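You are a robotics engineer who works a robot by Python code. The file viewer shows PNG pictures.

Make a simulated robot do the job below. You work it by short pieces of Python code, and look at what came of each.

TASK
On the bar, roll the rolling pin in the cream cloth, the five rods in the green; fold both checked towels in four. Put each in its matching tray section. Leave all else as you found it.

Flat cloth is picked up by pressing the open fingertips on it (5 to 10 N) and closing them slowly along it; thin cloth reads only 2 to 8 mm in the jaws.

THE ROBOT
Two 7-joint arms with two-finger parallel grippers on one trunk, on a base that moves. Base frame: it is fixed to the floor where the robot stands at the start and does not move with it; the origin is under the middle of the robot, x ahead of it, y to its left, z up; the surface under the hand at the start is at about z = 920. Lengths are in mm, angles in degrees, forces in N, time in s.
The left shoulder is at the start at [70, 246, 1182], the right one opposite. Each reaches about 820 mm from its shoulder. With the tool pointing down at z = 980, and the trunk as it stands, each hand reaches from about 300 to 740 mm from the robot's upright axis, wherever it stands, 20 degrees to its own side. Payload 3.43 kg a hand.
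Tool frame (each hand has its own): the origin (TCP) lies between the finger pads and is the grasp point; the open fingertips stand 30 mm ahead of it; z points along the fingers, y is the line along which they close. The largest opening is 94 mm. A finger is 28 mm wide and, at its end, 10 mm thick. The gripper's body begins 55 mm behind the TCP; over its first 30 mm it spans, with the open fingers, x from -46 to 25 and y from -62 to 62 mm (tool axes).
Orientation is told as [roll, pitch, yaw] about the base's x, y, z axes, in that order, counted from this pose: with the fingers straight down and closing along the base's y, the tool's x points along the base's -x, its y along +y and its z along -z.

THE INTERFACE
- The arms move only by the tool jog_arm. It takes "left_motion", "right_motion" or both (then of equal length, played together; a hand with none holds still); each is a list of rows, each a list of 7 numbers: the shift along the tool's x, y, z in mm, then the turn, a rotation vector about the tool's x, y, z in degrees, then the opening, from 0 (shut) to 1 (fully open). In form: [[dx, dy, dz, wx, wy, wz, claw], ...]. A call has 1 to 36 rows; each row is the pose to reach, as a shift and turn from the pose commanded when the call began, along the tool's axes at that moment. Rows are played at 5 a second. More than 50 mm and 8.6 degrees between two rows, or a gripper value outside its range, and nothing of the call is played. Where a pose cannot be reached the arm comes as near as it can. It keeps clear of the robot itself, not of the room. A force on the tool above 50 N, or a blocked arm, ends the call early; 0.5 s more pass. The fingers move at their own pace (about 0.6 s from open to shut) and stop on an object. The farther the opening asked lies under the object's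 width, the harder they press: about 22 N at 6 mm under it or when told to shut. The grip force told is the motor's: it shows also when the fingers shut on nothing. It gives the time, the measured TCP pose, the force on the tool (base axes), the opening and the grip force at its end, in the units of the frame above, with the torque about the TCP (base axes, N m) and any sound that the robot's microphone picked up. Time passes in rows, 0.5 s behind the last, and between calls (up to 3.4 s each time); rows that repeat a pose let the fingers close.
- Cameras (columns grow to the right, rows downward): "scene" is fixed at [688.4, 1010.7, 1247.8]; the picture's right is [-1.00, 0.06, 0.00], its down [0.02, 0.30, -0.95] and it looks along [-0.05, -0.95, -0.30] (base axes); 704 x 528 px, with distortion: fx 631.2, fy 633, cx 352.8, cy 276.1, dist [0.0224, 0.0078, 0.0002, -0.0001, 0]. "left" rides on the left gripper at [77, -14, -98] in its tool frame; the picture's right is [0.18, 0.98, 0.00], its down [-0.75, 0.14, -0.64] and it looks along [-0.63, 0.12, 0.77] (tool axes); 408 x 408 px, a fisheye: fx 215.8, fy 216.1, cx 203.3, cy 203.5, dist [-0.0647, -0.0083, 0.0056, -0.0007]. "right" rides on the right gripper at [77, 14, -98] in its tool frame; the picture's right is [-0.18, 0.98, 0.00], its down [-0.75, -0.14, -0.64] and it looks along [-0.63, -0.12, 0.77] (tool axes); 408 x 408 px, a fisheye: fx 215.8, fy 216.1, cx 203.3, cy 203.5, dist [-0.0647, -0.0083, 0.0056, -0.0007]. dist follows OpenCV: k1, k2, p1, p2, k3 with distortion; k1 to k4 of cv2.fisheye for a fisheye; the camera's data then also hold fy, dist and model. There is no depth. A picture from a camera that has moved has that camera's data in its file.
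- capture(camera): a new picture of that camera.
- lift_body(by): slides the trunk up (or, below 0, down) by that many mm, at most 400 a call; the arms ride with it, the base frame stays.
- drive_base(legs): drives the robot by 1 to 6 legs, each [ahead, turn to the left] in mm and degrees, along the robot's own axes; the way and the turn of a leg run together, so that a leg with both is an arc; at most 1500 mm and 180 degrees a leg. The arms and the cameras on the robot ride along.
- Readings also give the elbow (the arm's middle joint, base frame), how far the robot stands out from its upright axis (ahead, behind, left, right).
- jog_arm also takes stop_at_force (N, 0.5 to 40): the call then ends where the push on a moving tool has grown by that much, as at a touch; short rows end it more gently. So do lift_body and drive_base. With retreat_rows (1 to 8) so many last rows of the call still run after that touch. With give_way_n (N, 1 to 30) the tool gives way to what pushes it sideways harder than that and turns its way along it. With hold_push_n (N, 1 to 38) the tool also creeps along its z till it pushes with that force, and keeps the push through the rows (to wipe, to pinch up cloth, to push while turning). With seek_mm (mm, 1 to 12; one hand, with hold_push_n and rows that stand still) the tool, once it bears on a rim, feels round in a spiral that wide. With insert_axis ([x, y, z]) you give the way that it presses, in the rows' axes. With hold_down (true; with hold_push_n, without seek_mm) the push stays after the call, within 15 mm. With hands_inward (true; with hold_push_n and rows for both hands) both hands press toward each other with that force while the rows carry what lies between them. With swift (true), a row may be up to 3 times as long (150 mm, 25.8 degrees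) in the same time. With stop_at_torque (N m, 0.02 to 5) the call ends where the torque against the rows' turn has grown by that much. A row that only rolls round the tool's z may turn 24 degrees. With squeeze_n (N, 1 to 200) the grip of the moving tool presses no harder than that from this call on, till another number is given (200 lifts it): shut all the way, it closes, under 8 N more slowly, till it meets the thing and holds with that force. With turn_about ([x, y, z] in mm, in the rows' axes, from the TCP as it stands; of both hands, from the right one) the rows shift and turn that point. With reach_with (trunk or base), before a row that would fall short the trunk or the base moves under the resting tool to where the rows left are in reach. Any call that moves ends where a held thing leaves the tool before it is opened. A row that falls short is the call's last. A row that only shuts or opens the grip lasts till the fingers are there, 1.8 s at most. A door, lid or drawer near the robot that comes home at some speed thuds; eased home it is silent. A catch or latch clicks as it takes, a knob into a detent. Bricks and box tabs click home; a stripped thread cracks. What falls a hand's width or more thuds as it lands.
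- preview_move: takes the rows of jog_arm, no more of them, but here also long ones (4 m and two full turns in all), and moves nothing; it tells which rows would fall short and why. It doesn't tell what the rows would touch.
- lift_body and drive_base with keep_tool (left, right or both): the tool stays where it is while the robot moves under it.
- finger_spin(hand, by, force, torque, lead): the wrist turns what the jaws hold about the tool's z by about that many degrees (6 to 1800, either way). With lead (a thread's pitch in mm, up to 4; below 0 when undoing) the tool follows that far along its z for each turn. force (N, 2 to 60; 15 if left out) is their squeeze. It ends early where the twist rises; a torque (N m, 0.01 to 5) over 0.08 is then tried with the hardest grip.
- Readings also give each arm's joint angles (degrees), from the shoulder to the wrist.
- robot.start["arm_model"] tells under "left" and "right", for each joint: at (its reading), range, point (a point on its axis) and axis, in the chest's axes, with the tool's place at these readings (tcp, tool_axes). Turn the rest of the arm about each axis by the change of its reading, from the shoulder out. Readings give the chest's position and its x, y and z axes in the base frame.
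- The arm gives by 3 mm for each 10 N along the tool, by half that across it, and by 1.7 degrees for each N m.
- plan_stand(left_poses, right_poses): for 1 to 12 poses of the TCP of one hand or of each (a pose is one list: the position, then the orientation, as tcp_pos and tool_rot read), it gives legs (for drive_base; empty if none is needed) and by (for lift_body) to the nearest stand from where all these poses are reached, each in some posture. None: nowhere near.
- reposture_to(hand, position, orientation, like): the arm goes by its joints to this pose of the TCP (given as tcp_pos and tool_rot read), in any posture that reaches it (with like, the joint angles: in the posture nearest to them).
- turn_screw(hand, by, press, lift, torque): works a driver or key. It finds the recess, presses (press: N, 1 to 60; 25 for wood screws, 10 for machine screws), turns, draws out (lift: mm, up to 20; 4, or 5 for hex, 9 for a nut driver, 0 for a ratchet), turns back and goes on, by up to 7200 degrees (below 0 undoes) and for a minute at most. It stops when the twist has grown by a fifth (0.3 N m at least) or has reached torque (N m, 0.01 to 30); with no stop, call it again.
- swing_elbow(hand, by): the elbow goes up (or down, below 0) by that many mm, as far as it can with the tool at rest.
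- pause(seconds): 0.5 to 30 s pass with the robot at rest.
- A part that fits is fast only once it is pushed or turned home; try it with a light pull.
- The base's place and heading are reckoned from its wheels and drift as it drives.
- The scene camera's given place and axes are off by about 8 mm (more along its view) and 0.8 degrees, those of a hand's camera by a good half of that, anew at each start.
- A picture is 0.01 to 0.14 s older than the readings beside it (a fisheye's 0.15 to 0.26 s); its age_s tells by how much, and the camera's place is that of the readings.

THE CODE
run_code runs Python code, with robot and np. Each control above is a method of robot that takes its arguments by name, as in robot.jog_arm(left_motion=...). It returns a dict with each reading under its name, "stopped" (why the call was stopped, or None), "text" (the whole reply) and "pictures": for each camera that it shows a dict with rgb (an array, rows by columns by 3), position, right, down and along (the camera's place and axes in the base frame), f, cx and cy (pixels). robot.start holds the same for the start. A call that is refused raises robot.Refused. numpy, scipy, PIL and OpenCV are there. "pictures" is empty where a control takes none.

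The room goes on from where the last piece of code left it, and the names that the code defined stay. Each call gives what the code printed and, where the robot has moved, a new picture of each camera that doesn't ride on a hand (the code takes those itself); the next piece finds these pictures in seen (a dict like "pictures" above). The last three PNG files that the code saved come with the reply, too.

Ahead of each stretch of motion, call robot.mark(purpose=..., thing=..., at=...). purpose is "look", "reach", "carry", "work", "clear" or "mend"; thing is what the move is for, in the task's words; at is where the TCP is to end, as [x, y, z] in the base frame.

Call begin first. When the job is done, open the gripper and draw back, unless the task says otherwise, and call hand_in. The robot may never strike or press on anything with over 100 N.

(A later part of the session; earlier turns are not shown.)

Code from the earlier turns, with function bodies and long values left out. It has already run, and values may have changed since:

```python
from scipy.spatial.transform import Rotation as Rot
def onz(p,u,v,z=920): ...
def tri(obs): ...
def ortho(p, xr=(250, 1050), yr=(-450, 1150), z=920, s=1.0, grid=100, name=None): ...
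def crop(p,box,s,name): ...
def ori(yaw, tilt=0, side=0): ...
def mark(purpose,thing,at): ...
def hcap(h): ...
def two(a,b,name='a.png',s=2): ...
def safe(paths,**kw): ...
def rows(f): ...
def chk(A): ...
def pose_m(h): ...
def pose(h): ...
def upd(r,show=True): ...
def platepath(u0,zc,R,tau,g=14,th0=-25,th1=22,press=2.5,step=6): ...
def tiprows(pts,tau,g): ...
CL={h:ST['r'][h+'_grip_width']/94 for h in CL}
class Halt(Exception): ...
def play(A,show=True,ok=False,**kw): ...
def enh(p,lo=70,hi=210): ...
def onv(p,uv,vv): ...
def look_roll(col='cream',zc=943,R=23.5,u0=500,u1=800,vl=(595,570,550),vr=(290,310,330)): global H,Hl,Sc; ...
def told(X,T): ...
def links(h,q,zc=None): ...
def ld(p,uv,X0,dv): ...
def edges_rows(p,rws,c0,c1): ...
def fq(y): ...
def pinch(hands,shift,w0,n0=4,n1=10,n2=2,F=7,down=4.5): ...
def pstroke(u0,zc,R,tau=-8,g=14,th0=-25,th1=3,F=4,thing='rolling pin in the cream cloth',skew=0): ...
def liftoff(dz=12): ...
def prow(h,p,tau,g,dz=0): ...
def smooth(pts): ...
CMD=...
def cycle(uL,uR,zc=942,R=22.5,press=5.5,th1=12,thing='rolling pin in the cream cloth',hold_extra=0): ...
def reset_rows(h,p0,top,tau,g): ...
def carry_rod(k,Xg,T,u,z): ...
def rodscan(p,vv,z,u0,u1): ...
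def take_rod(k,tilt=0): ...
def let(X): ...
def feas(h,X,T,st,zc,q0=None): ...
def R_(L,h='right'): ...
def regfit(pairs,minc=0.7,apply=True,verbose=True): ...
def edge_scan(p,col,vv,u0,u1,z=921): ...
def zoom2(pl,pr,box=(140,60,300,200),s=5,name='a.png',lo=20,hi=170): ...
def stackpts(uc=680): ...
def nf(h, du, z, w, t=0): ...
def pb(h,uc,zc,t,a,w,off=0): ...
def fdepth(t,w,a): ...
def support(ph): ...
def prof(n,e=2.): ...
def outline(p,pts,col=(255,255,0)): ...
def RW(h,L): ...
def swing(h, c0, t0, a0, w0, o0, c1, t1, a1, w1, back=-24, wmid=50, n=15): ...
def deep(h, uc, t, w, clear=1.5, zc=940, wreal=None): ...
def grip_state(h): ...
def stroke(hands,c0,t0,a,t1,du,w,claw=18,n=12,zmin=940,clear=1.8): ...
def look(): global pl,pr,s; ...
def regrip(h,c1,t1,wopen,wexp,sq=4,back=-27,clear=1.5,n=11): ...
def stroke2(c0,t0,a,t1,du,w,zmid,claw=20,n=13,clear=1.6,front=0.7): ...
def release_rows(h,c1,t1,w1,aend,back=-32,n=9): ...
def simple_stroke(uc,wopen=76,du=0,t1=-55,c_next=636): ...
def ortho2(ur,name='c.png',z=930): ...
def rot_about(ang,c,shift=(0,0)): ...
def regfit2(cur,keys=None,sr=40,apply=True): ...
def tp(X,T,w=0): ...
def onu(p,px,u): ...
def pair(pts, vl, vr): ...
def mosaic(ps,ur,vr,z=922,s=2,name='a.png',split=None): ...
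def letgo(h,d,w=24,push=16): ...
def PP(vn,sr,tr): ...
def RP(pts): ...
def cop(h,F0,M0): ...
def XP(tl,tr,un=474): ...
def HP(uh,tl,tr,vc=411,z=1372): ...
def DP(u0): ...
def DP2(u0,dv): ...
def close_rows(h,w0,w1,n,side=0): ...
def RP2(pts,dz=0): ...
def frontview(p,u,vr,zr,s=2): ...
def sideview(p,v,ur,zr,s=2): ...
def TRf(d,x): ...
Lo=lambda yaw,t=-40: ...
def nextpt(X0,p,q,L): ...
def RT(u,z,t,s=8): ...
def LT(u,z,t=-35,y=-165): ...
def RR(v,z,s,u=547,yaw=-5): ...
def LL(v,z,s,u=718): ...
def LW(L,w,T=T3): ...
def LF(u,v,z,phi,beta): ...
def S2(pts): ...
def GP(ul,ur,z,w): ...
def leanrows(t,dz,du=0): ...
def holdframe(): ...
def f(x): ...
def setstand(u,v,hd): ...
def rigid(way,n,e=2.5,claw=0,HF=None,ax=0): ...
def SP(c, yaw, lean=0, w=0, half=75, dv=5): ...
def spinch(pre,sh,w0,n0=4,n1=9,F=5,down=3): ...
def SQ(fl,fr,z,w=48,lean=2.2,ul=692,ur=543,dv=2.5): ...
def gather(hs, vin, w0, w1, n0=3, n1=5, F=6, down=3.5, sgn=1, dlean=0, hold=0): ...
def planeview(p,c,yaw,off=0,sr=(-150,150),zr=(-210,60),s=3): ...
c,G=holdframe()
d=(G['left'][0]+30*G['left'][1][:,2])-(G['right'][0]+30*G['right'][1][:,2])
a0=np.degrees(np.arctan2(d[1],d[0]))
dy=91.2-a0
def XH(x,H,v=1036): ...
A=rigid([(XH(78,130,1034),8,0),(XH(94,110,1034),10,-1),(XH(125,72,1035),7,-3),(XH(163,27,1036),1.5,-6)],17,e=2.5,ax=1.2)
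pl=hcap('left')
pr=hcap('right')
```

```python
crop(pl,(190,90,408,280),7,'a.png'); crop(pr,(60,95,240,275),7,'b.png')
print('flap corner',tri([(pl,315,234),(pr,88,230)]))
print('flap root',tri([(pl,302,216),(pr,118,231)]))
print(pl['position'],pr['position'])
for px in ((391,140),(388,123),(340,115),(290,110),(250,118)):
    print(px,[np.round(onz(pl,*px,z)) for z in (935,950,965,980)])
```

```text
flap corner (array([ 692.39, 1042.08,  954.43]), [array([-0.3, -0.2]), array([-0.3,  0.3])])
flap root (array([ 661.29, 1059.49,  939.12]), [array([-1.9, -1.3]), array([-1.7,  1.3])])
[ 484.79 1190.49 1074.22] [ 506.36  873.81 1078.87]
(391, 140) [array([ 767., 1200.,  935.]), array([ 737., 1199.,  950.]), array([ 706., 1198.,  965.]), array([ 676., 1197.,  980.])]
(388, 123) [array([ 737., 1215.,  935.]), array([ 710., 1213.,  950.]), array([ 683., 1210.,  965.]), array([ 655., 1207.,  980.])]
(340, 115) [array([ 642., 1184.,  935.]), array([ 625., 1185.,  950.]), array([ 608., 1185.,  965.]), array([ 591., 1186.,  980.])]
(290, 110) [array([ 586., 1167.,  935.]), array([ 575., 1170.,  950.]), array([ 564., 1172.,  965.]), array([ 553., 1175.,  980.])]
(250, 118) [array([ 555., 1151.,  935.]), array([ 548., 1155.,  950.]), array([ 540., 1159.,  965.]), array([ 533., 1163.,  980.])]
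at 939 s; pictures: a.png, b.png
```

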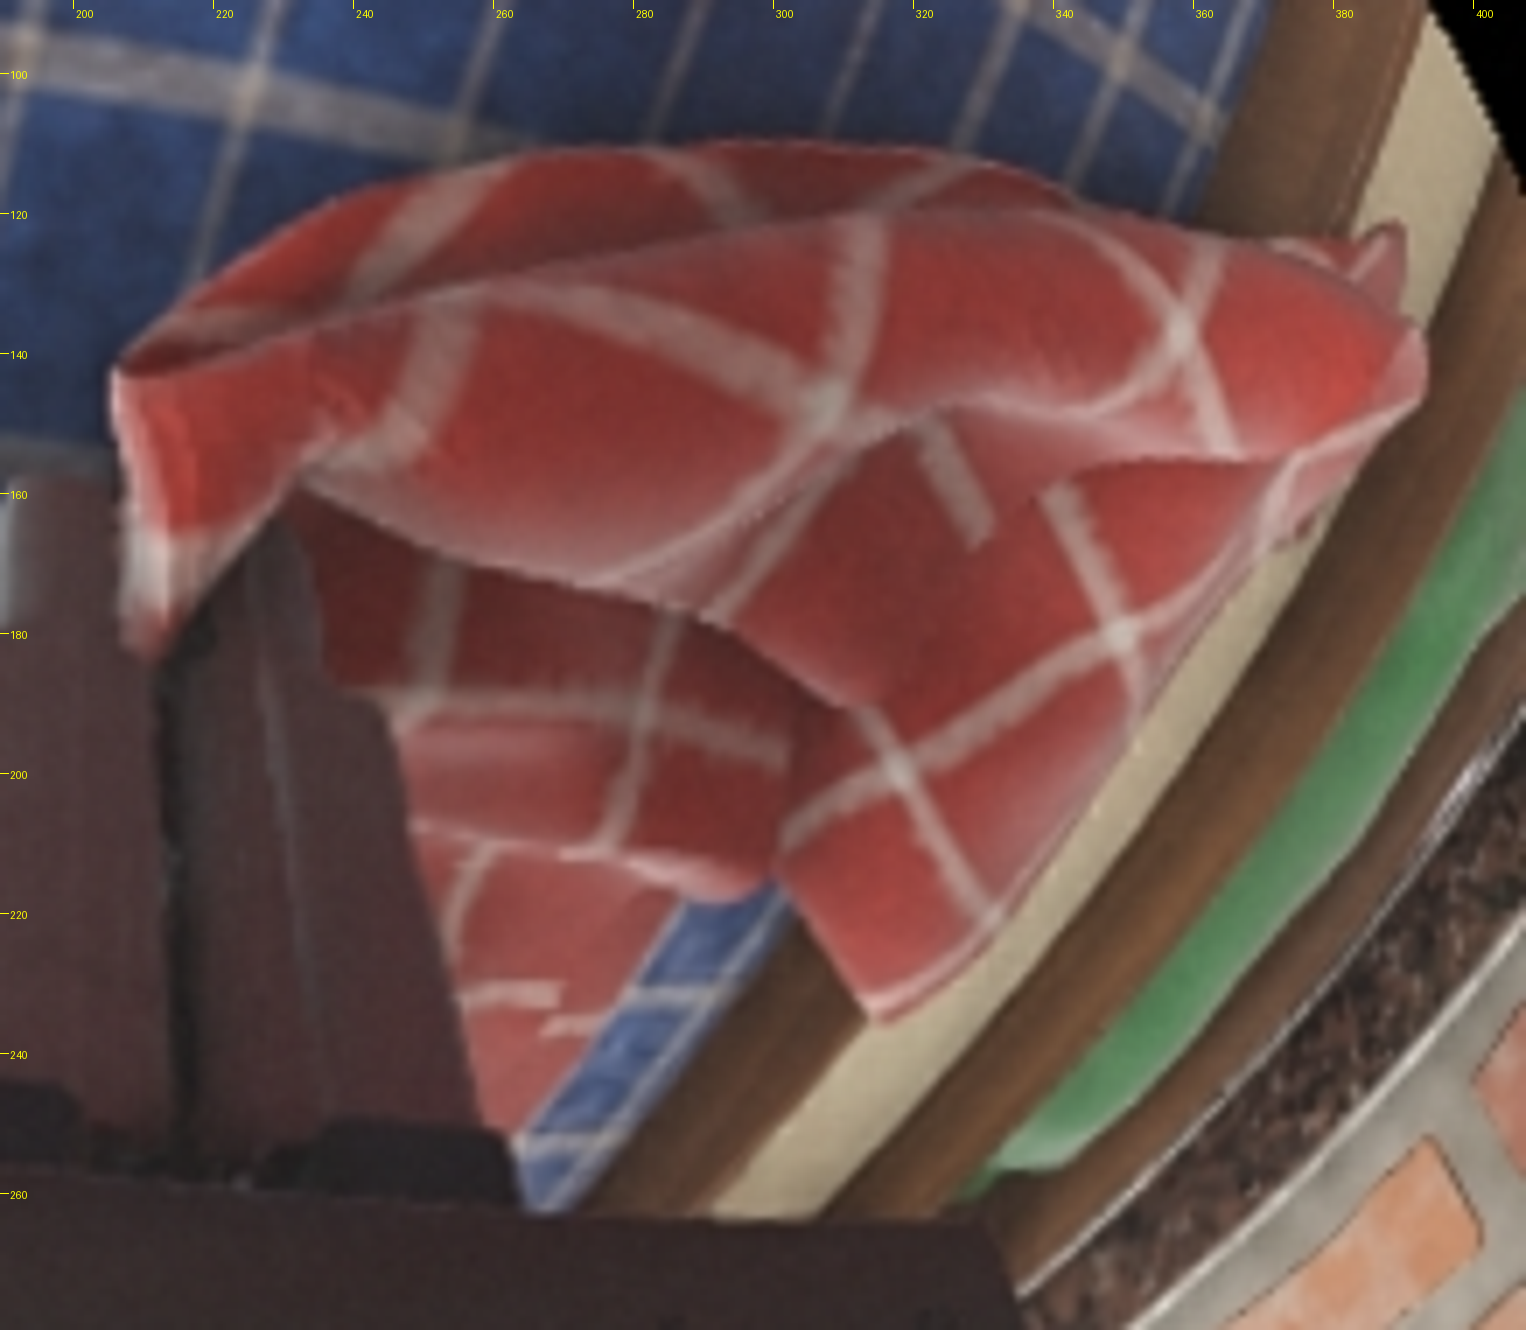

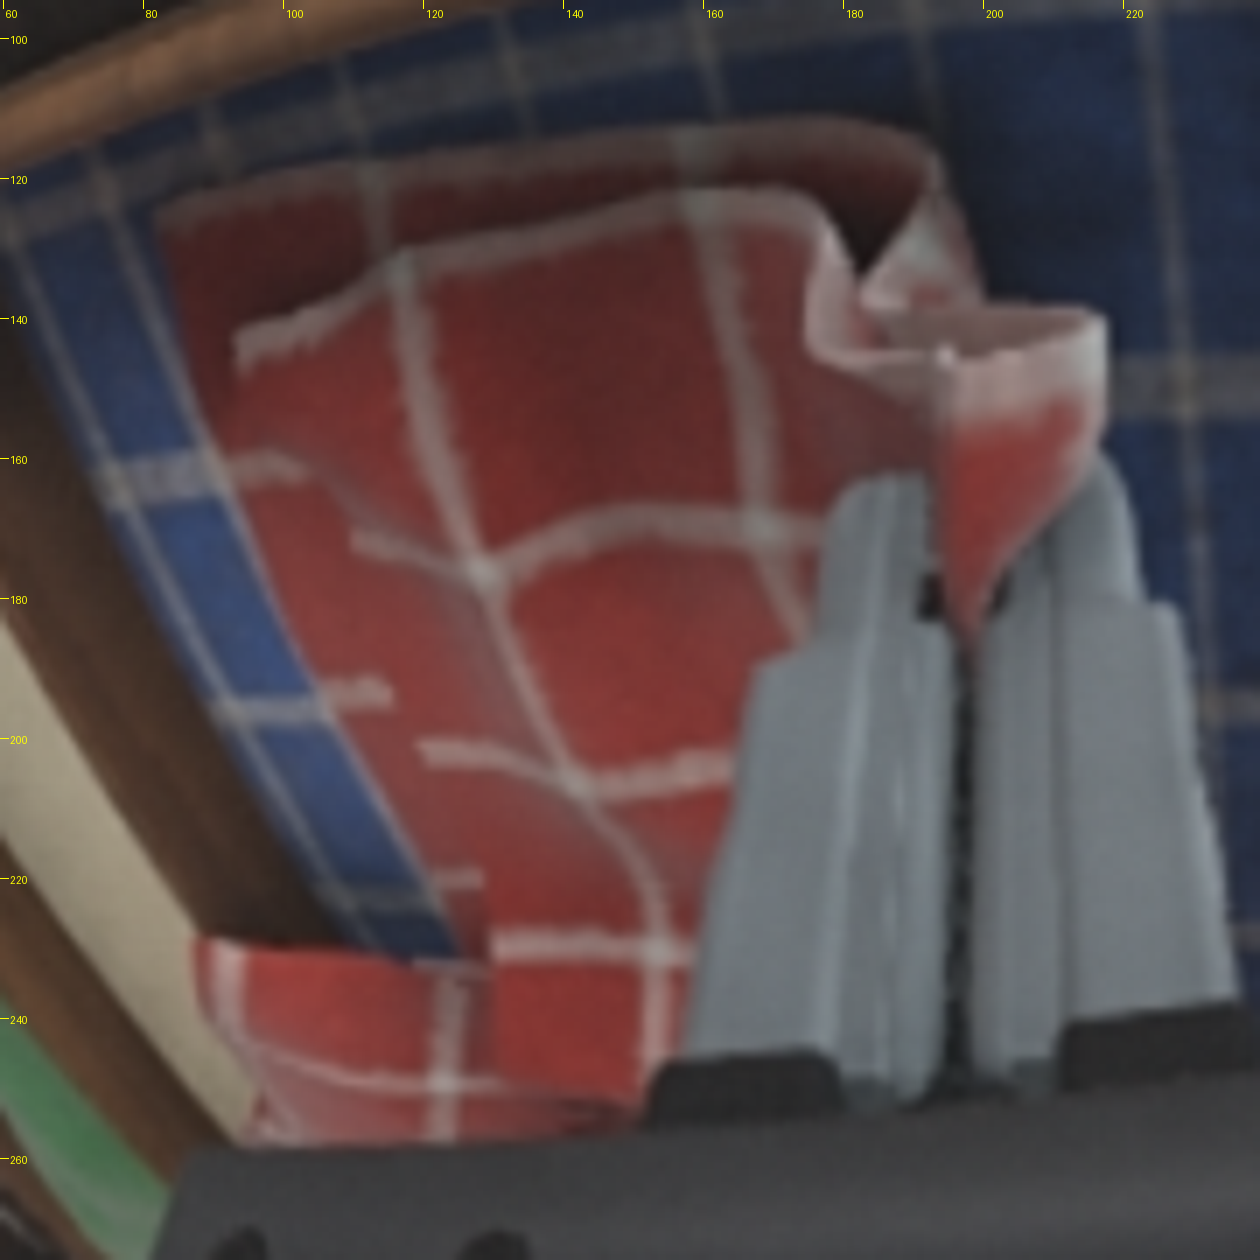

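```python
CMD['left']=CMD['right']=None; CL['left']=0.05
X,T=pose('left')
p3=tp((650,1075,1075),ori(-90,0,-6),94)
mark('mend','red checked towel',p3[0])
r=safe({'left':[(X+[0,0,-8],T,26),(X+[-4,0,45],T,40),p3]},v=[6,22,38],ease=1)
pl=hcap('left'); pr=hcap('right'); two(pl,pr,'a.png'); mosaic([pl],(470,800),(930,1300),z=945,s=3.6,name='b.png')
```

```text
t 941.3 stopped: None stand [192.6 866.9   8.1] chest z 1239.1
  left [ 649.3 1077.8 1105.7] z [-0.   -0.1  -0.99] y [ 1. -0. -0.] w 94.0 gf 0.0 F [-0.2, -1.1, -0.2] q [124  40  58 104 -37 -86 -20]
  right [530.3 962.3 985.6] z [ 0.16  0.05 -0.99] y [-0.98 -0.07 -0.16] w 6.4 gf 11.4 F [-0.3, -0.7, -0.4] q [  84   15   83  116  -76 -103   48]
   ['stops so far: 4, the hardest at 62 N']
at 941 s; pictures: scene, a.png, b.png
```

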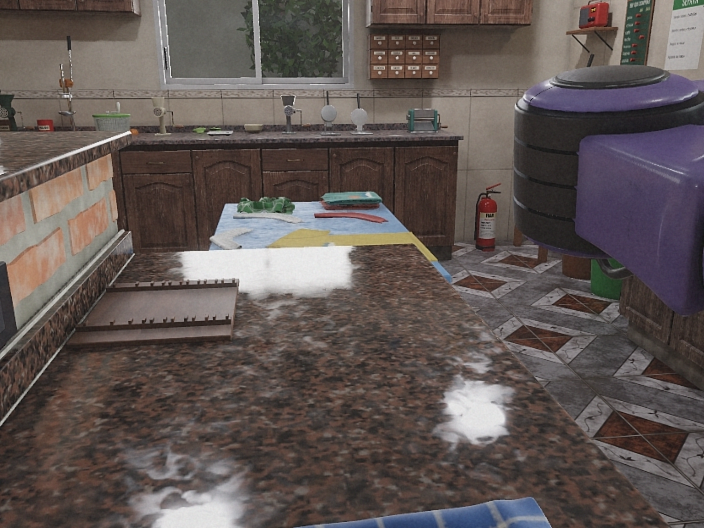

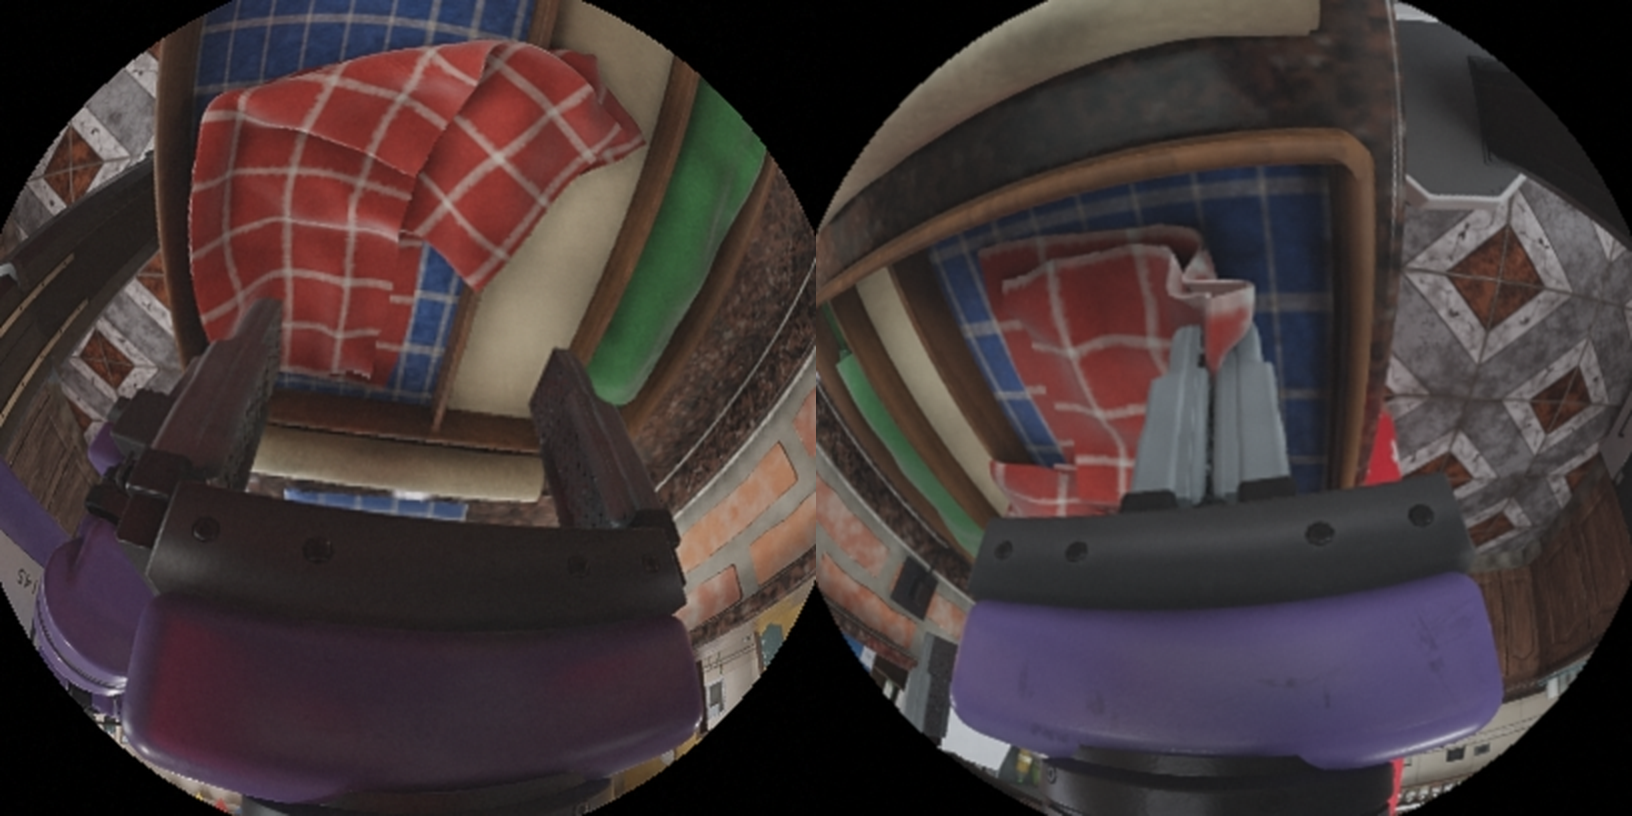

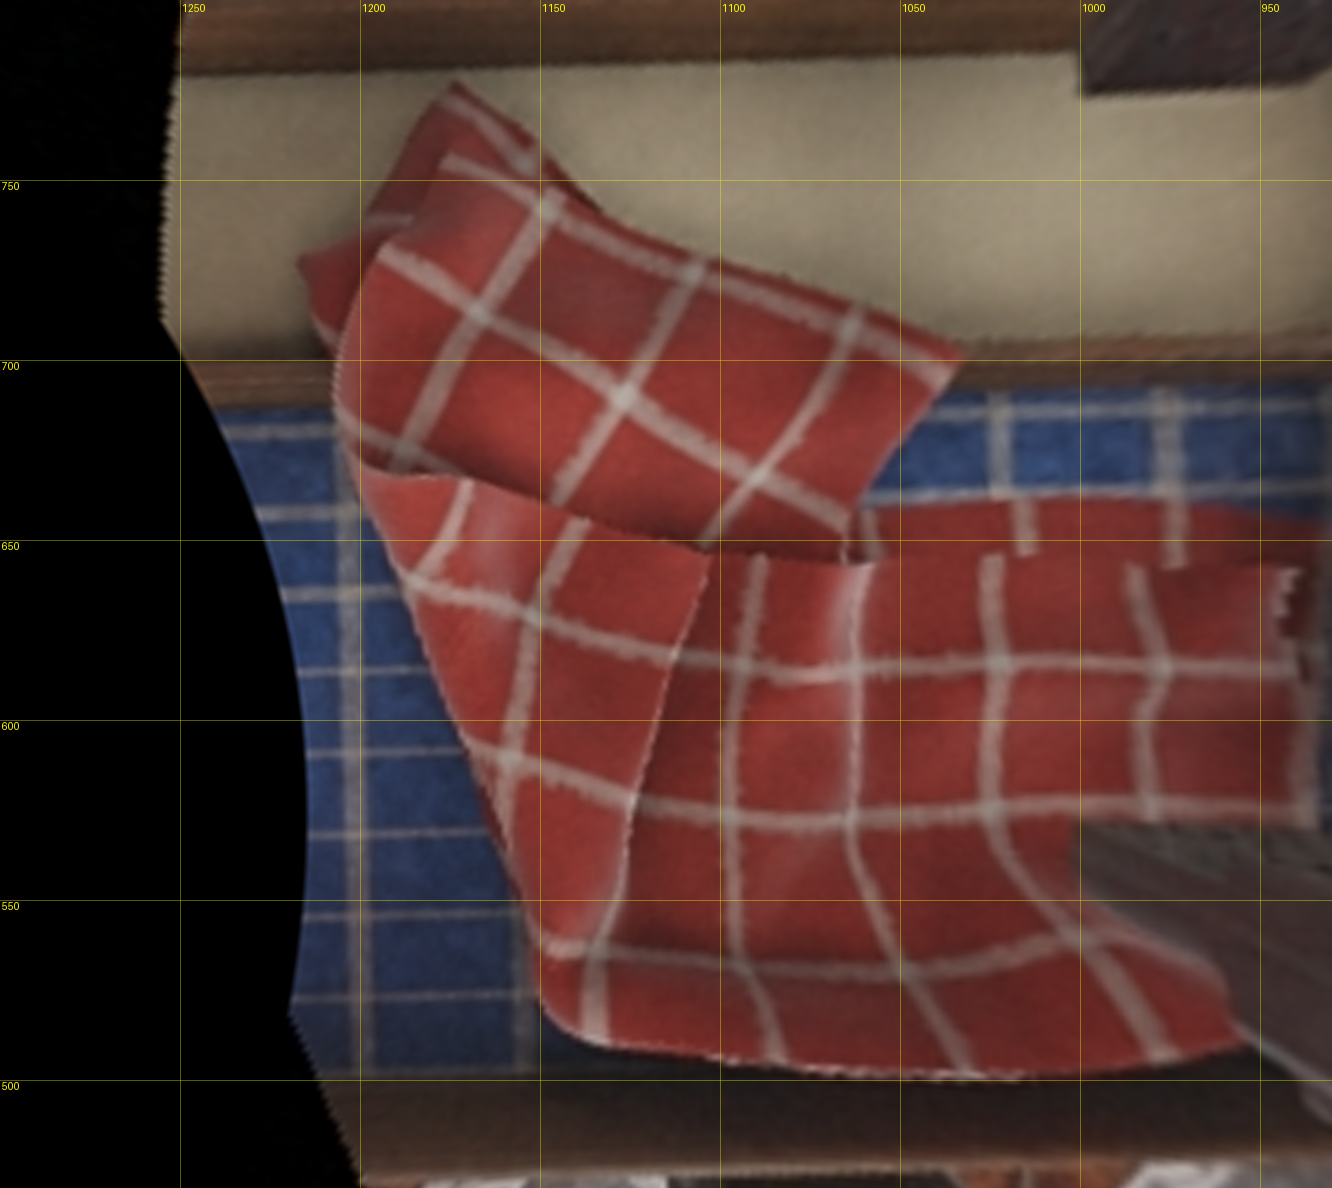

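```python
CMD['left']=CMD['right']=None; CL['right']=0.05
X,T=pose('right'); XL,TL=pose('left')
TP2=ori(-122,0,0)
l3=tp((733,1178,990),TP2,37); r3=tp((658,822,1030),ori(180,0,0),80)
mark('mend','red checked towel',l3[0])
r=safe({'left':[(XL+[6,8,0],TL,88),(XL+[25,30,-10],ori(-99,0,-4),72),l3],'right':[(X+[0,0,-8],T,26),(X+[-2,0,50],T,40),r3]},v=[6,22,38],ease=1)
pl=hcap('left'); pr=hcap('right'); two(pl,pr,'a.png'); ortho(pl,(660,820),(1090,1250),z=936,s=6,grid=10,name='b.png'); ortho(pr,(460,880),(740,960),z=945,s=2.5,grid=50,name='c.png')
```

```text
t 945.4 stopped: None stand [192.6 866.9   8.1] chest z 1238.7
  left [ 732.9 1179.4 1020.4] z [ 0. -0. -1.] y [ 0.85 -0.52  0.01] w 36.0 gf 0.0 F [0.4, -1.0, 0.4] q [106  39  62  82 -48 -88 -66]
  right [ 656.6  820.6 1060.1] z [ 0.01  0.   -1.  ] y [-0. -1. -0.] w 78.4 gf 0.1 F [-0.4, 0.0, -0.1] q [  75   39  109  110  -53 -128  -58]
   ['stops so far: 4, the hardest at 62 N']
at 945 s; pictures: scene, a.png, b.png, c.png
```

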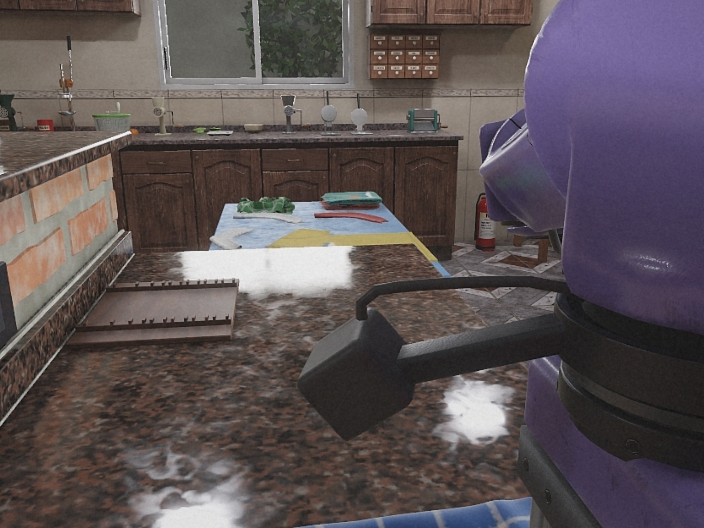

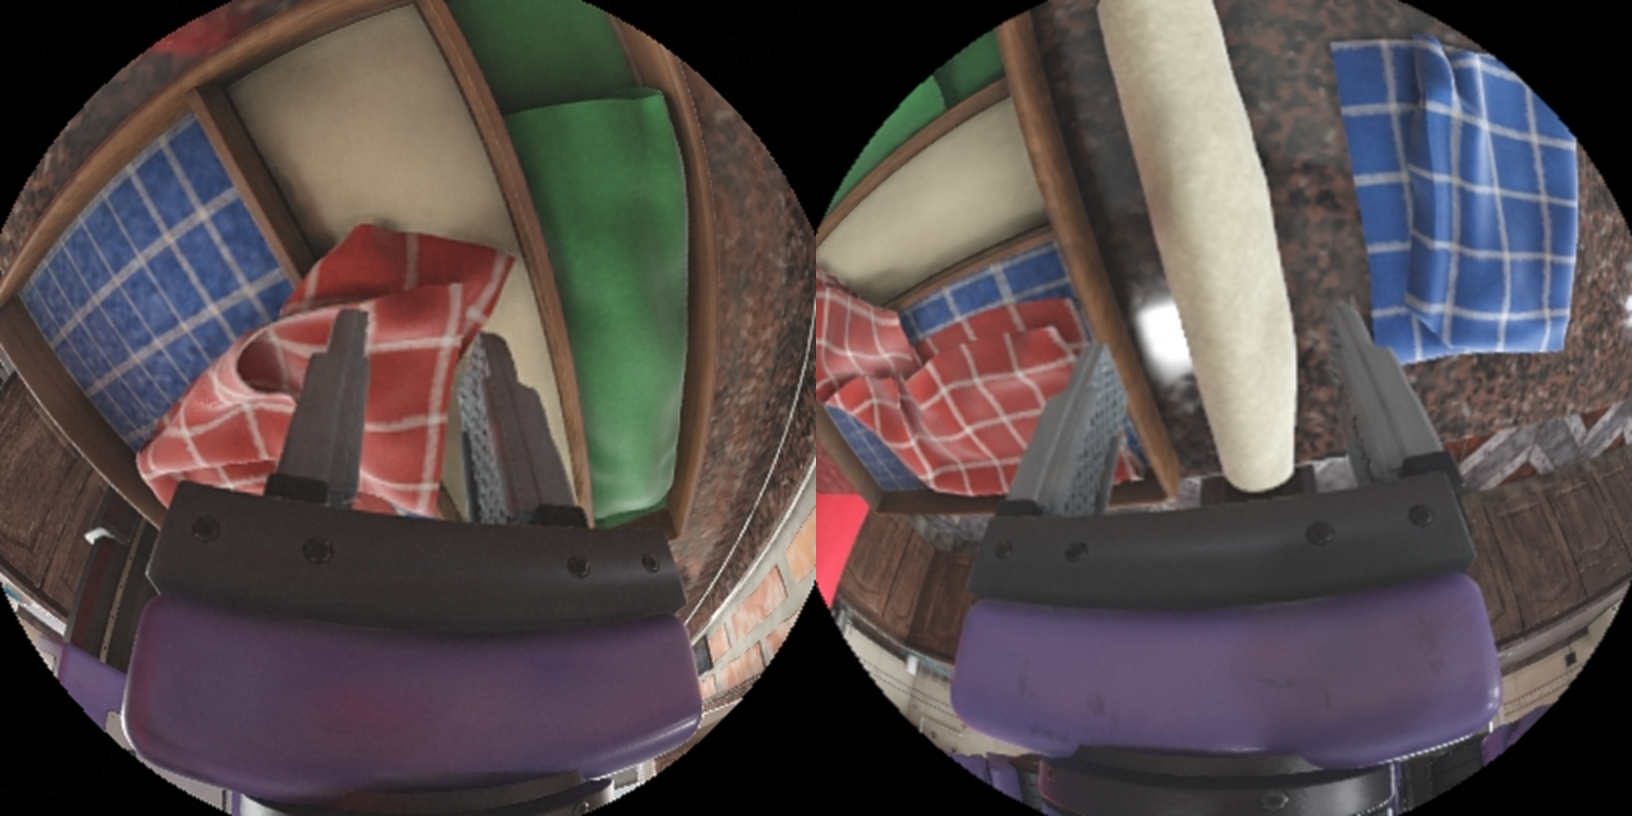

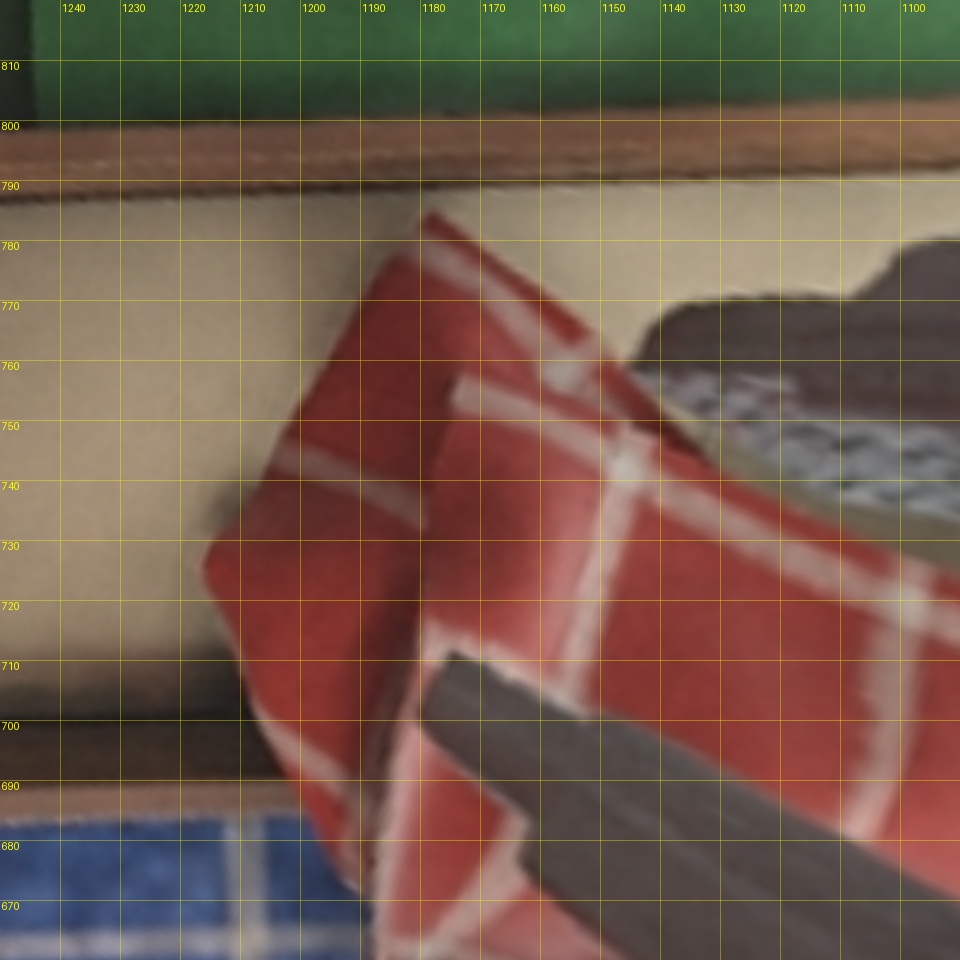

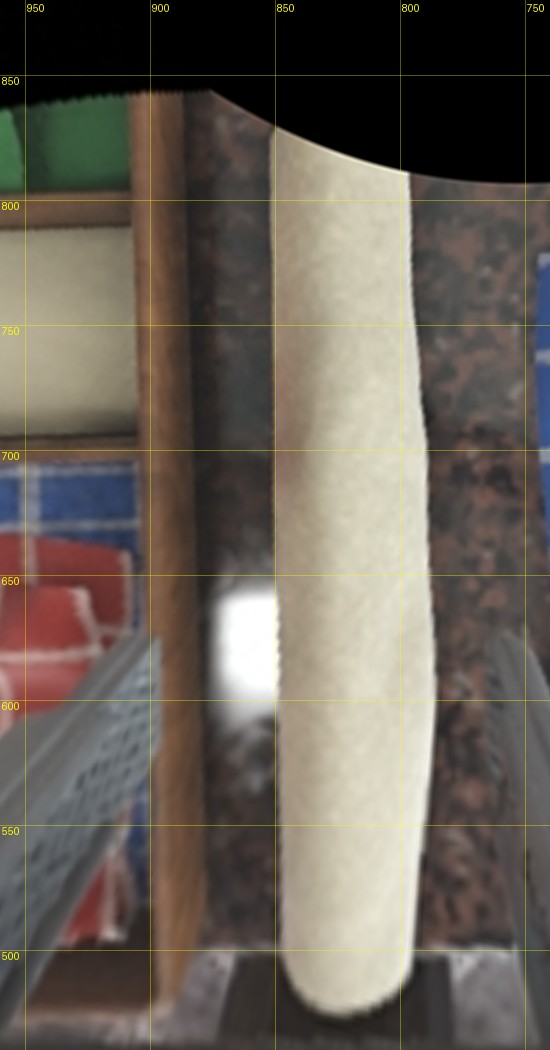

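```python
CMD['left']=CMD['right']=None
g=tp((734.5,1174,937),TP2,36)
mark('mend','red checked towel',g[0])
r=safe({'left':[tp((735,1175,960),TP2,36),g]},v=[14,9],ease=1,show=False)
pl=hcap('left'); upd(r); crop(pl,(110,90,310,260),6,'a.png')
```

```text
['stops so far: 4, the hardest at 62 N']
t 947.0 stopped: None stand [192.6 866.9   8.1] chest z 1240.4
  left [ 735.4 1173.9  967.3] z [ 0.  0. -1.] y [ 0.85 -0.53  0.  ] w 35.8 gf 0.0 F [0.2, -0.3, 1.5] q [100  37  61  79 -54 -82 -68]
  right [ 657.   820.7 1060.1] z [ 0.01  0.   -1.  ] y [-0. -1. -0.] w 78.4 gf 0.0 F [-0.3, 0.0, -0.1] q [  74   39  108  110  -54 -127  -58]
   ['stops so far: 4, the hardest at 62 N']
at 947 s; pictures: scene, a.png
```

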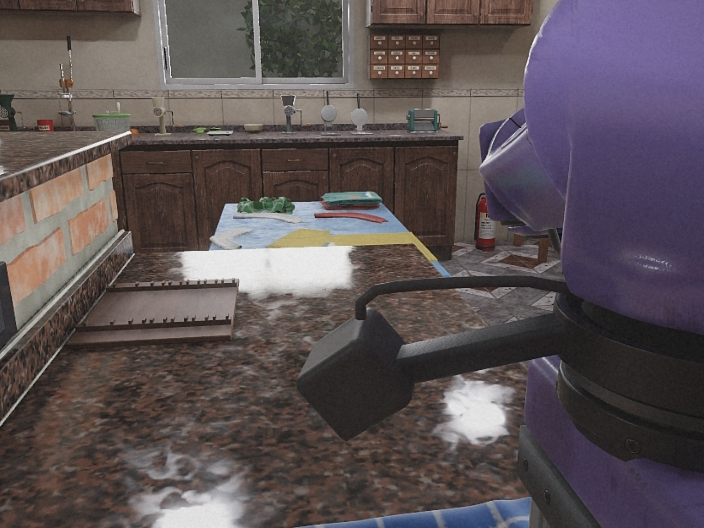

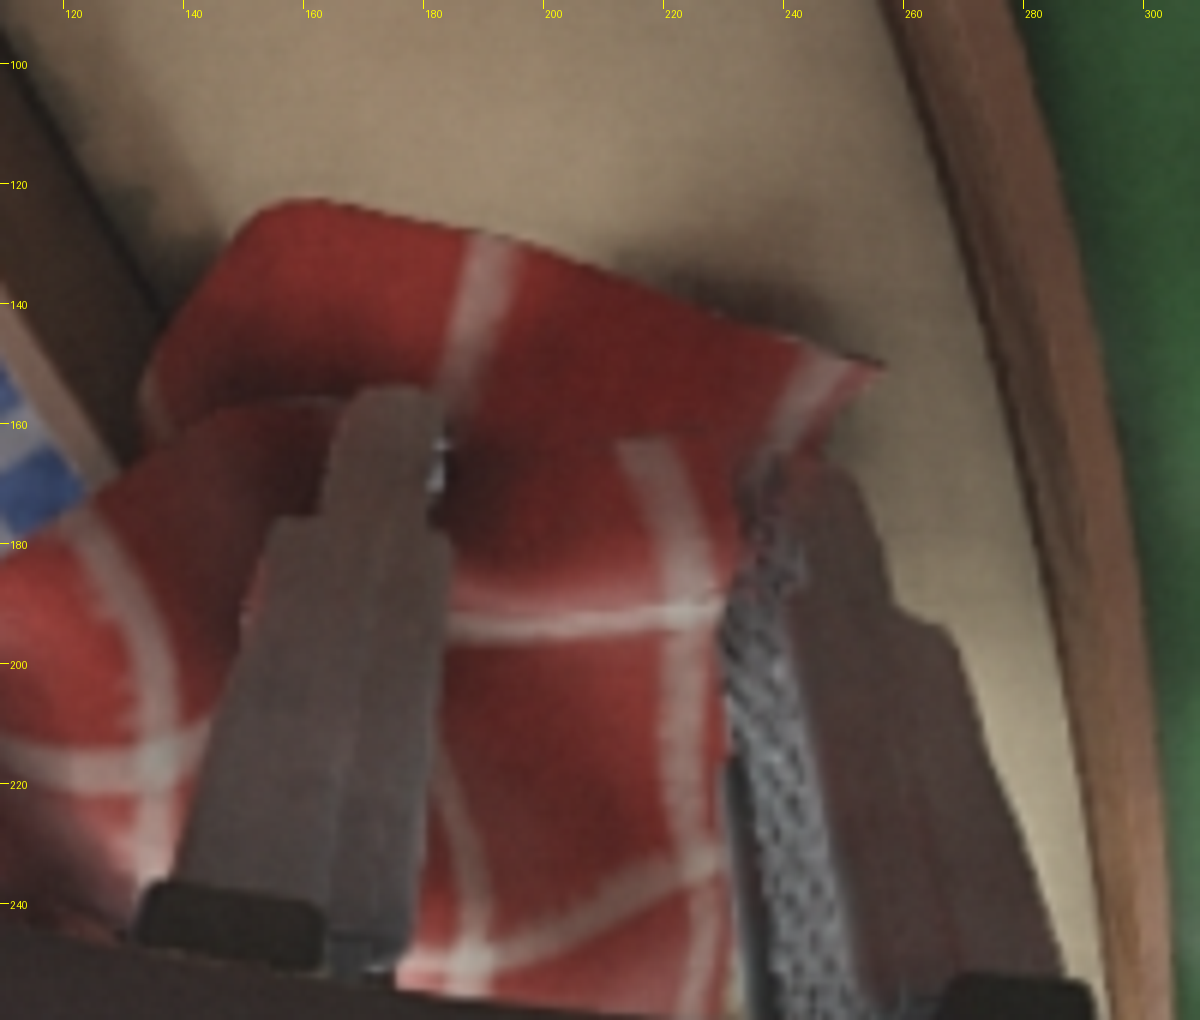

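```python
def flap(h,w0,sg,lean0,lean1,down,F=4,n0=3,n1=7,wend=3):
    # inner finger presses and stays; the outer one (tool y side sg) rides a little higher
    X,T=pose(h); tipc=X+30*T[:,2]; piv=tipc-sg*T[:,1]*w0/2
    def row(k0,lean,w):
        Tk=T@Rot.from_rotvec(np.radians([-sg*lean,0,0])).as_matrix()
        p=piv+T[:,2]*down*k0
        return (p+sg*Tk[:,1]*max(w,wend)/2-30*Tk[:,2],Tk,w/94)
    rw=[row(min(1,k/2),lean0*min(1,k/2),w0) for k in range(1,n0+1)]
    rw+=[row(1,lean0+(lean1-lean0)*k/n1,w0*(1-k/n1)) for k in range(1,n1+1)]
    rw+=[rw[-1]]*2
    return {h:rw}
CMD['left']=None
A=flap('left',36,1,5,9,5)
X,T,_=A['left'][3]; print('outer tip',X+30*T[:,2]+T[:,1]*15.5,'inner',X+30*T[:,2]-T[:,1]*15.5)
r=play(A,hold_push_n=4)
pl=hcap('left'); crop(pl,(110,90,310,260),6,'a.png')
```

```text
outer tip [ 746.35 1167.17  935.33] inner [ 720.25 1183.61  932.26]
t 949.9 stopped: None stand [192.6 866.9   8.1] chest z 1240.3
  left [ 717.8 1184.3  960.2] z [ 0.14 -0.08 -0.99] y [ 0.84 -0.52  0.16] w 0.0 gf 0.0 F [2.8, -1.3, 3.9] q [100  47  61  90 -64 -70 -70]
  right [ 656.8  820.2 1060. ] z [ 0.01  0.   -1.  ] y [-0. -1. -0.] w 78.4 gf 0.1 F [-0.3, -0.2, -0.4] q [  74   39  108  110  -54 -127  -58]
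   ['stops so far: 4, the hardest at 62 N']
at 950 s; pictures: scene, a.png
```

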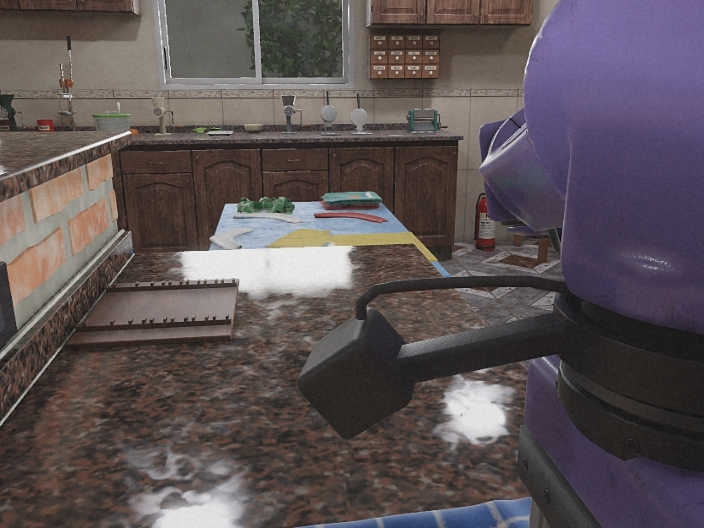

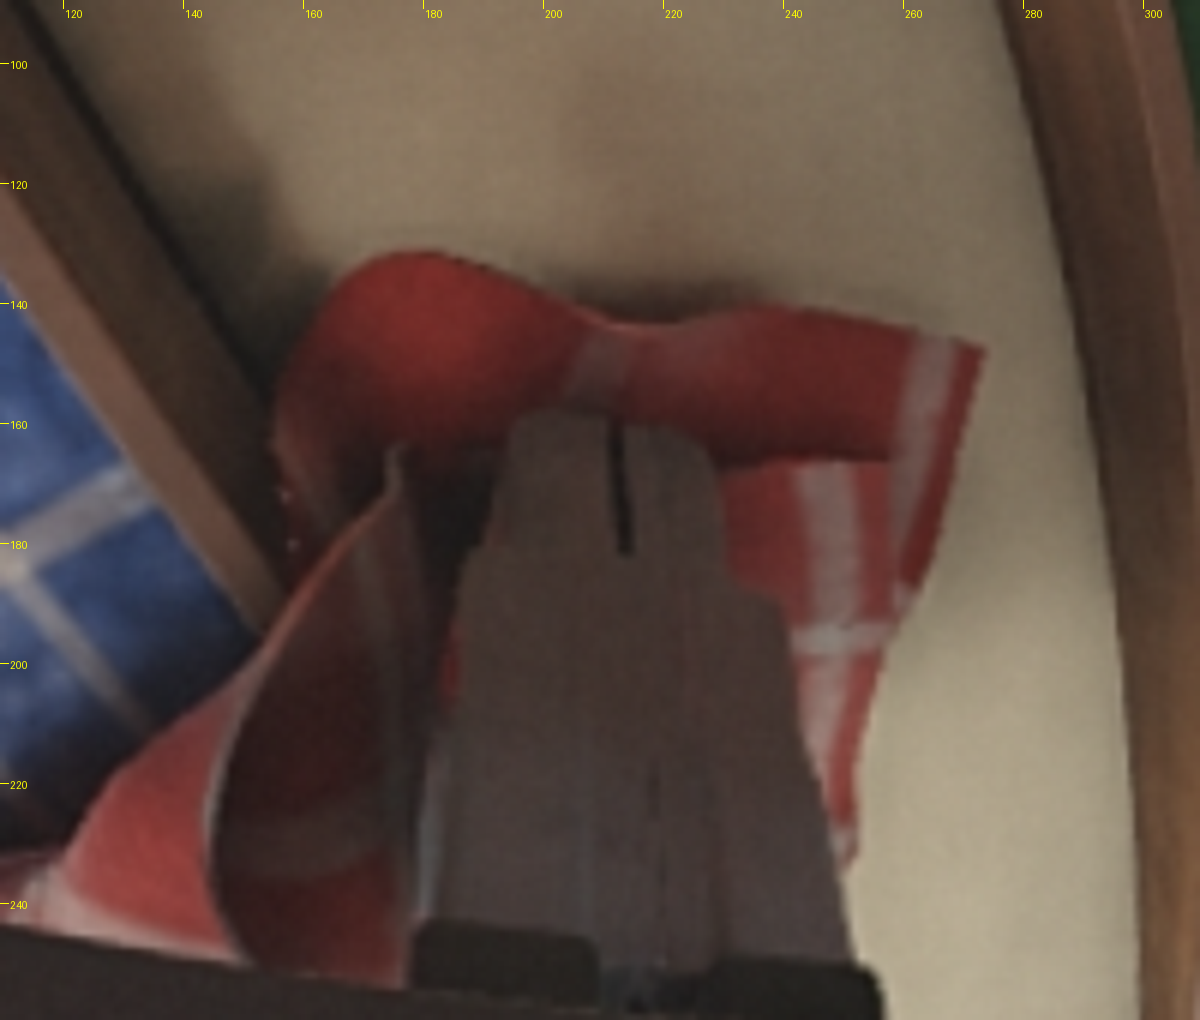

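```python
CMD['left']=None; CL['left']=0
X,T=pose('left'); t0=X+30*T[:,2]; e=np.array([0.85,-0.53,0]); print(t0)
mark('mend','red checked towel',X+16*e)
t1=t0+17*e+[0,0,0.3]
r=safe({'left':[(t1-30*T[:,2],T,0),tp(t1+[0,0,13],TP2,14),tp(t1-e*1.5+[-2,-3,12],TP2,40)]},v=[6,7,6],ease=1)
pl=hcap('left'); crop(pl,(110,90,310,260),6,'a.png'); ortho(pl,(680,820),(1110,1250),z=933,s=6,grid=10,name='b.png')
```

```text
[ 722.04 1181.8   930.6 ]
t 951.7 stopped: None stand [192.6 866.9   8.1] chest z 1240.3
  left [ 733.6 1172.   971.2] z [ 0.  0. -1.] y [ 0.85 -0.53  0.  ] w 39.2 gf 0.1 F [2.5, -0.2, 1.1] q [101  36  60  80 -53 -82 -68]
  right [ 657.1  821.  1060. ] z [ 0.01  0.   -1.  ] y [-0. -1. -0.] w 78.4 gf 0.1 F [-0.6, -0.1, -0.3] q [  74   39  108  110  -54 -128  -58]
   ['stops so far: 4, the hardest at 62 N']
at 952 s; pictures: scene, a.png, b.png
```

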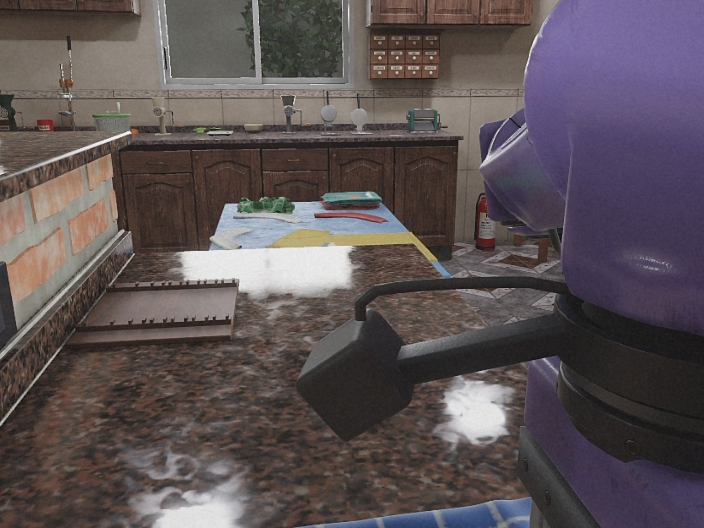

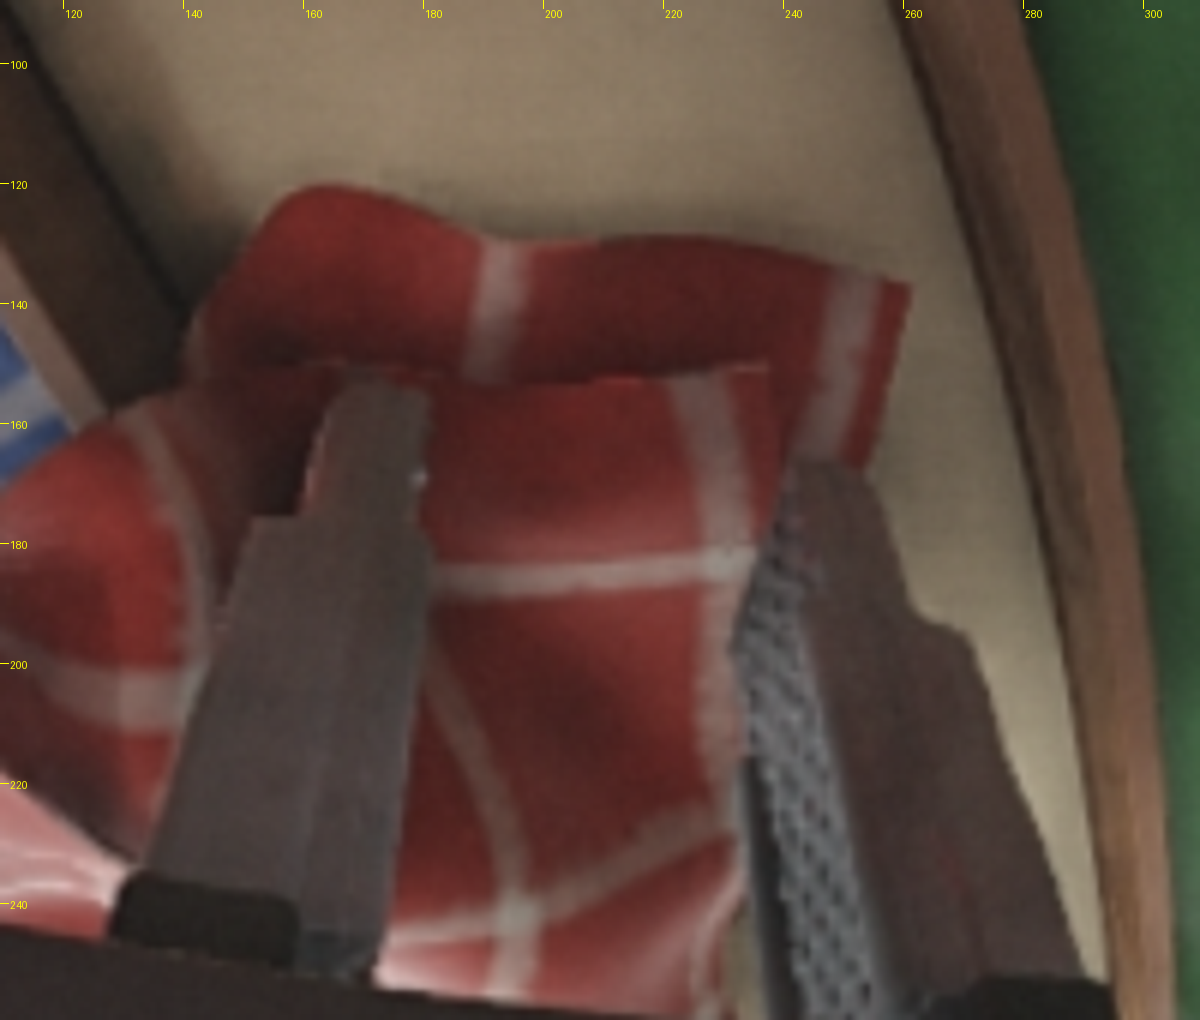

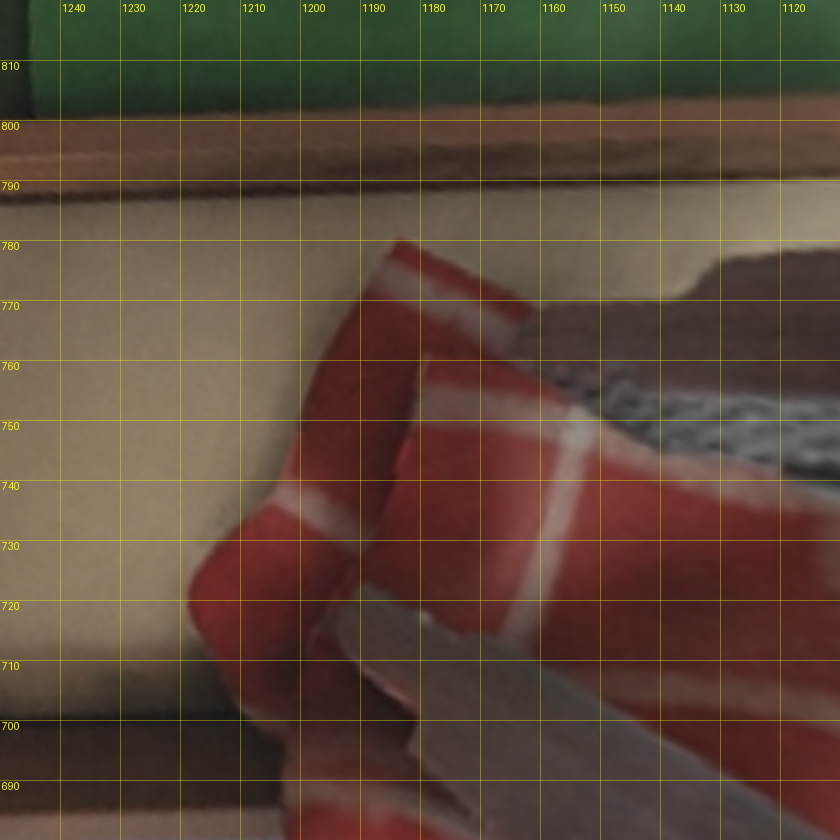

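```python
CMD['left']=None
TP3=ori(-106,0,0)
r=safe({'left':[tp((732.2,1170.6,934),TP3,33)]},v=5,ease=1,show=False)
CMD['left']=None
r=play(flap('left',33,1,0,0,4.5,n0=3,n1=9),hold_push_n=6)
pl=hcap('left'); crop(pl,(110,90,310,260),6,'a.png')
```

```text
['stops so far: 4, the hardest at 62 N']
t 955.9 stopped: None stand [192.6 866.9   8.1] chest z 1238.7
  left [ 718.2 1173.4  958.8] z [-0.  0. -1.] y [ 0.96 -0.27 -0.  ] w 2.4 gf 18.1 F [4.5, -2.3, 5.6] q [103  38  56  84 -54 -78 -52]
  right [ 657.   820.2 1059.9] z [ 0.01  0.   -1.  ] y [-0. -1. -0.] w 78.4 gf 0.1 F [-0.3, 0.0, -0.4] q [  75   39  108  110  -53 -128  -58]
   ['stops so far: 4, the hardest at 62 N']
at 956 s; pictures: scene, a.png
```

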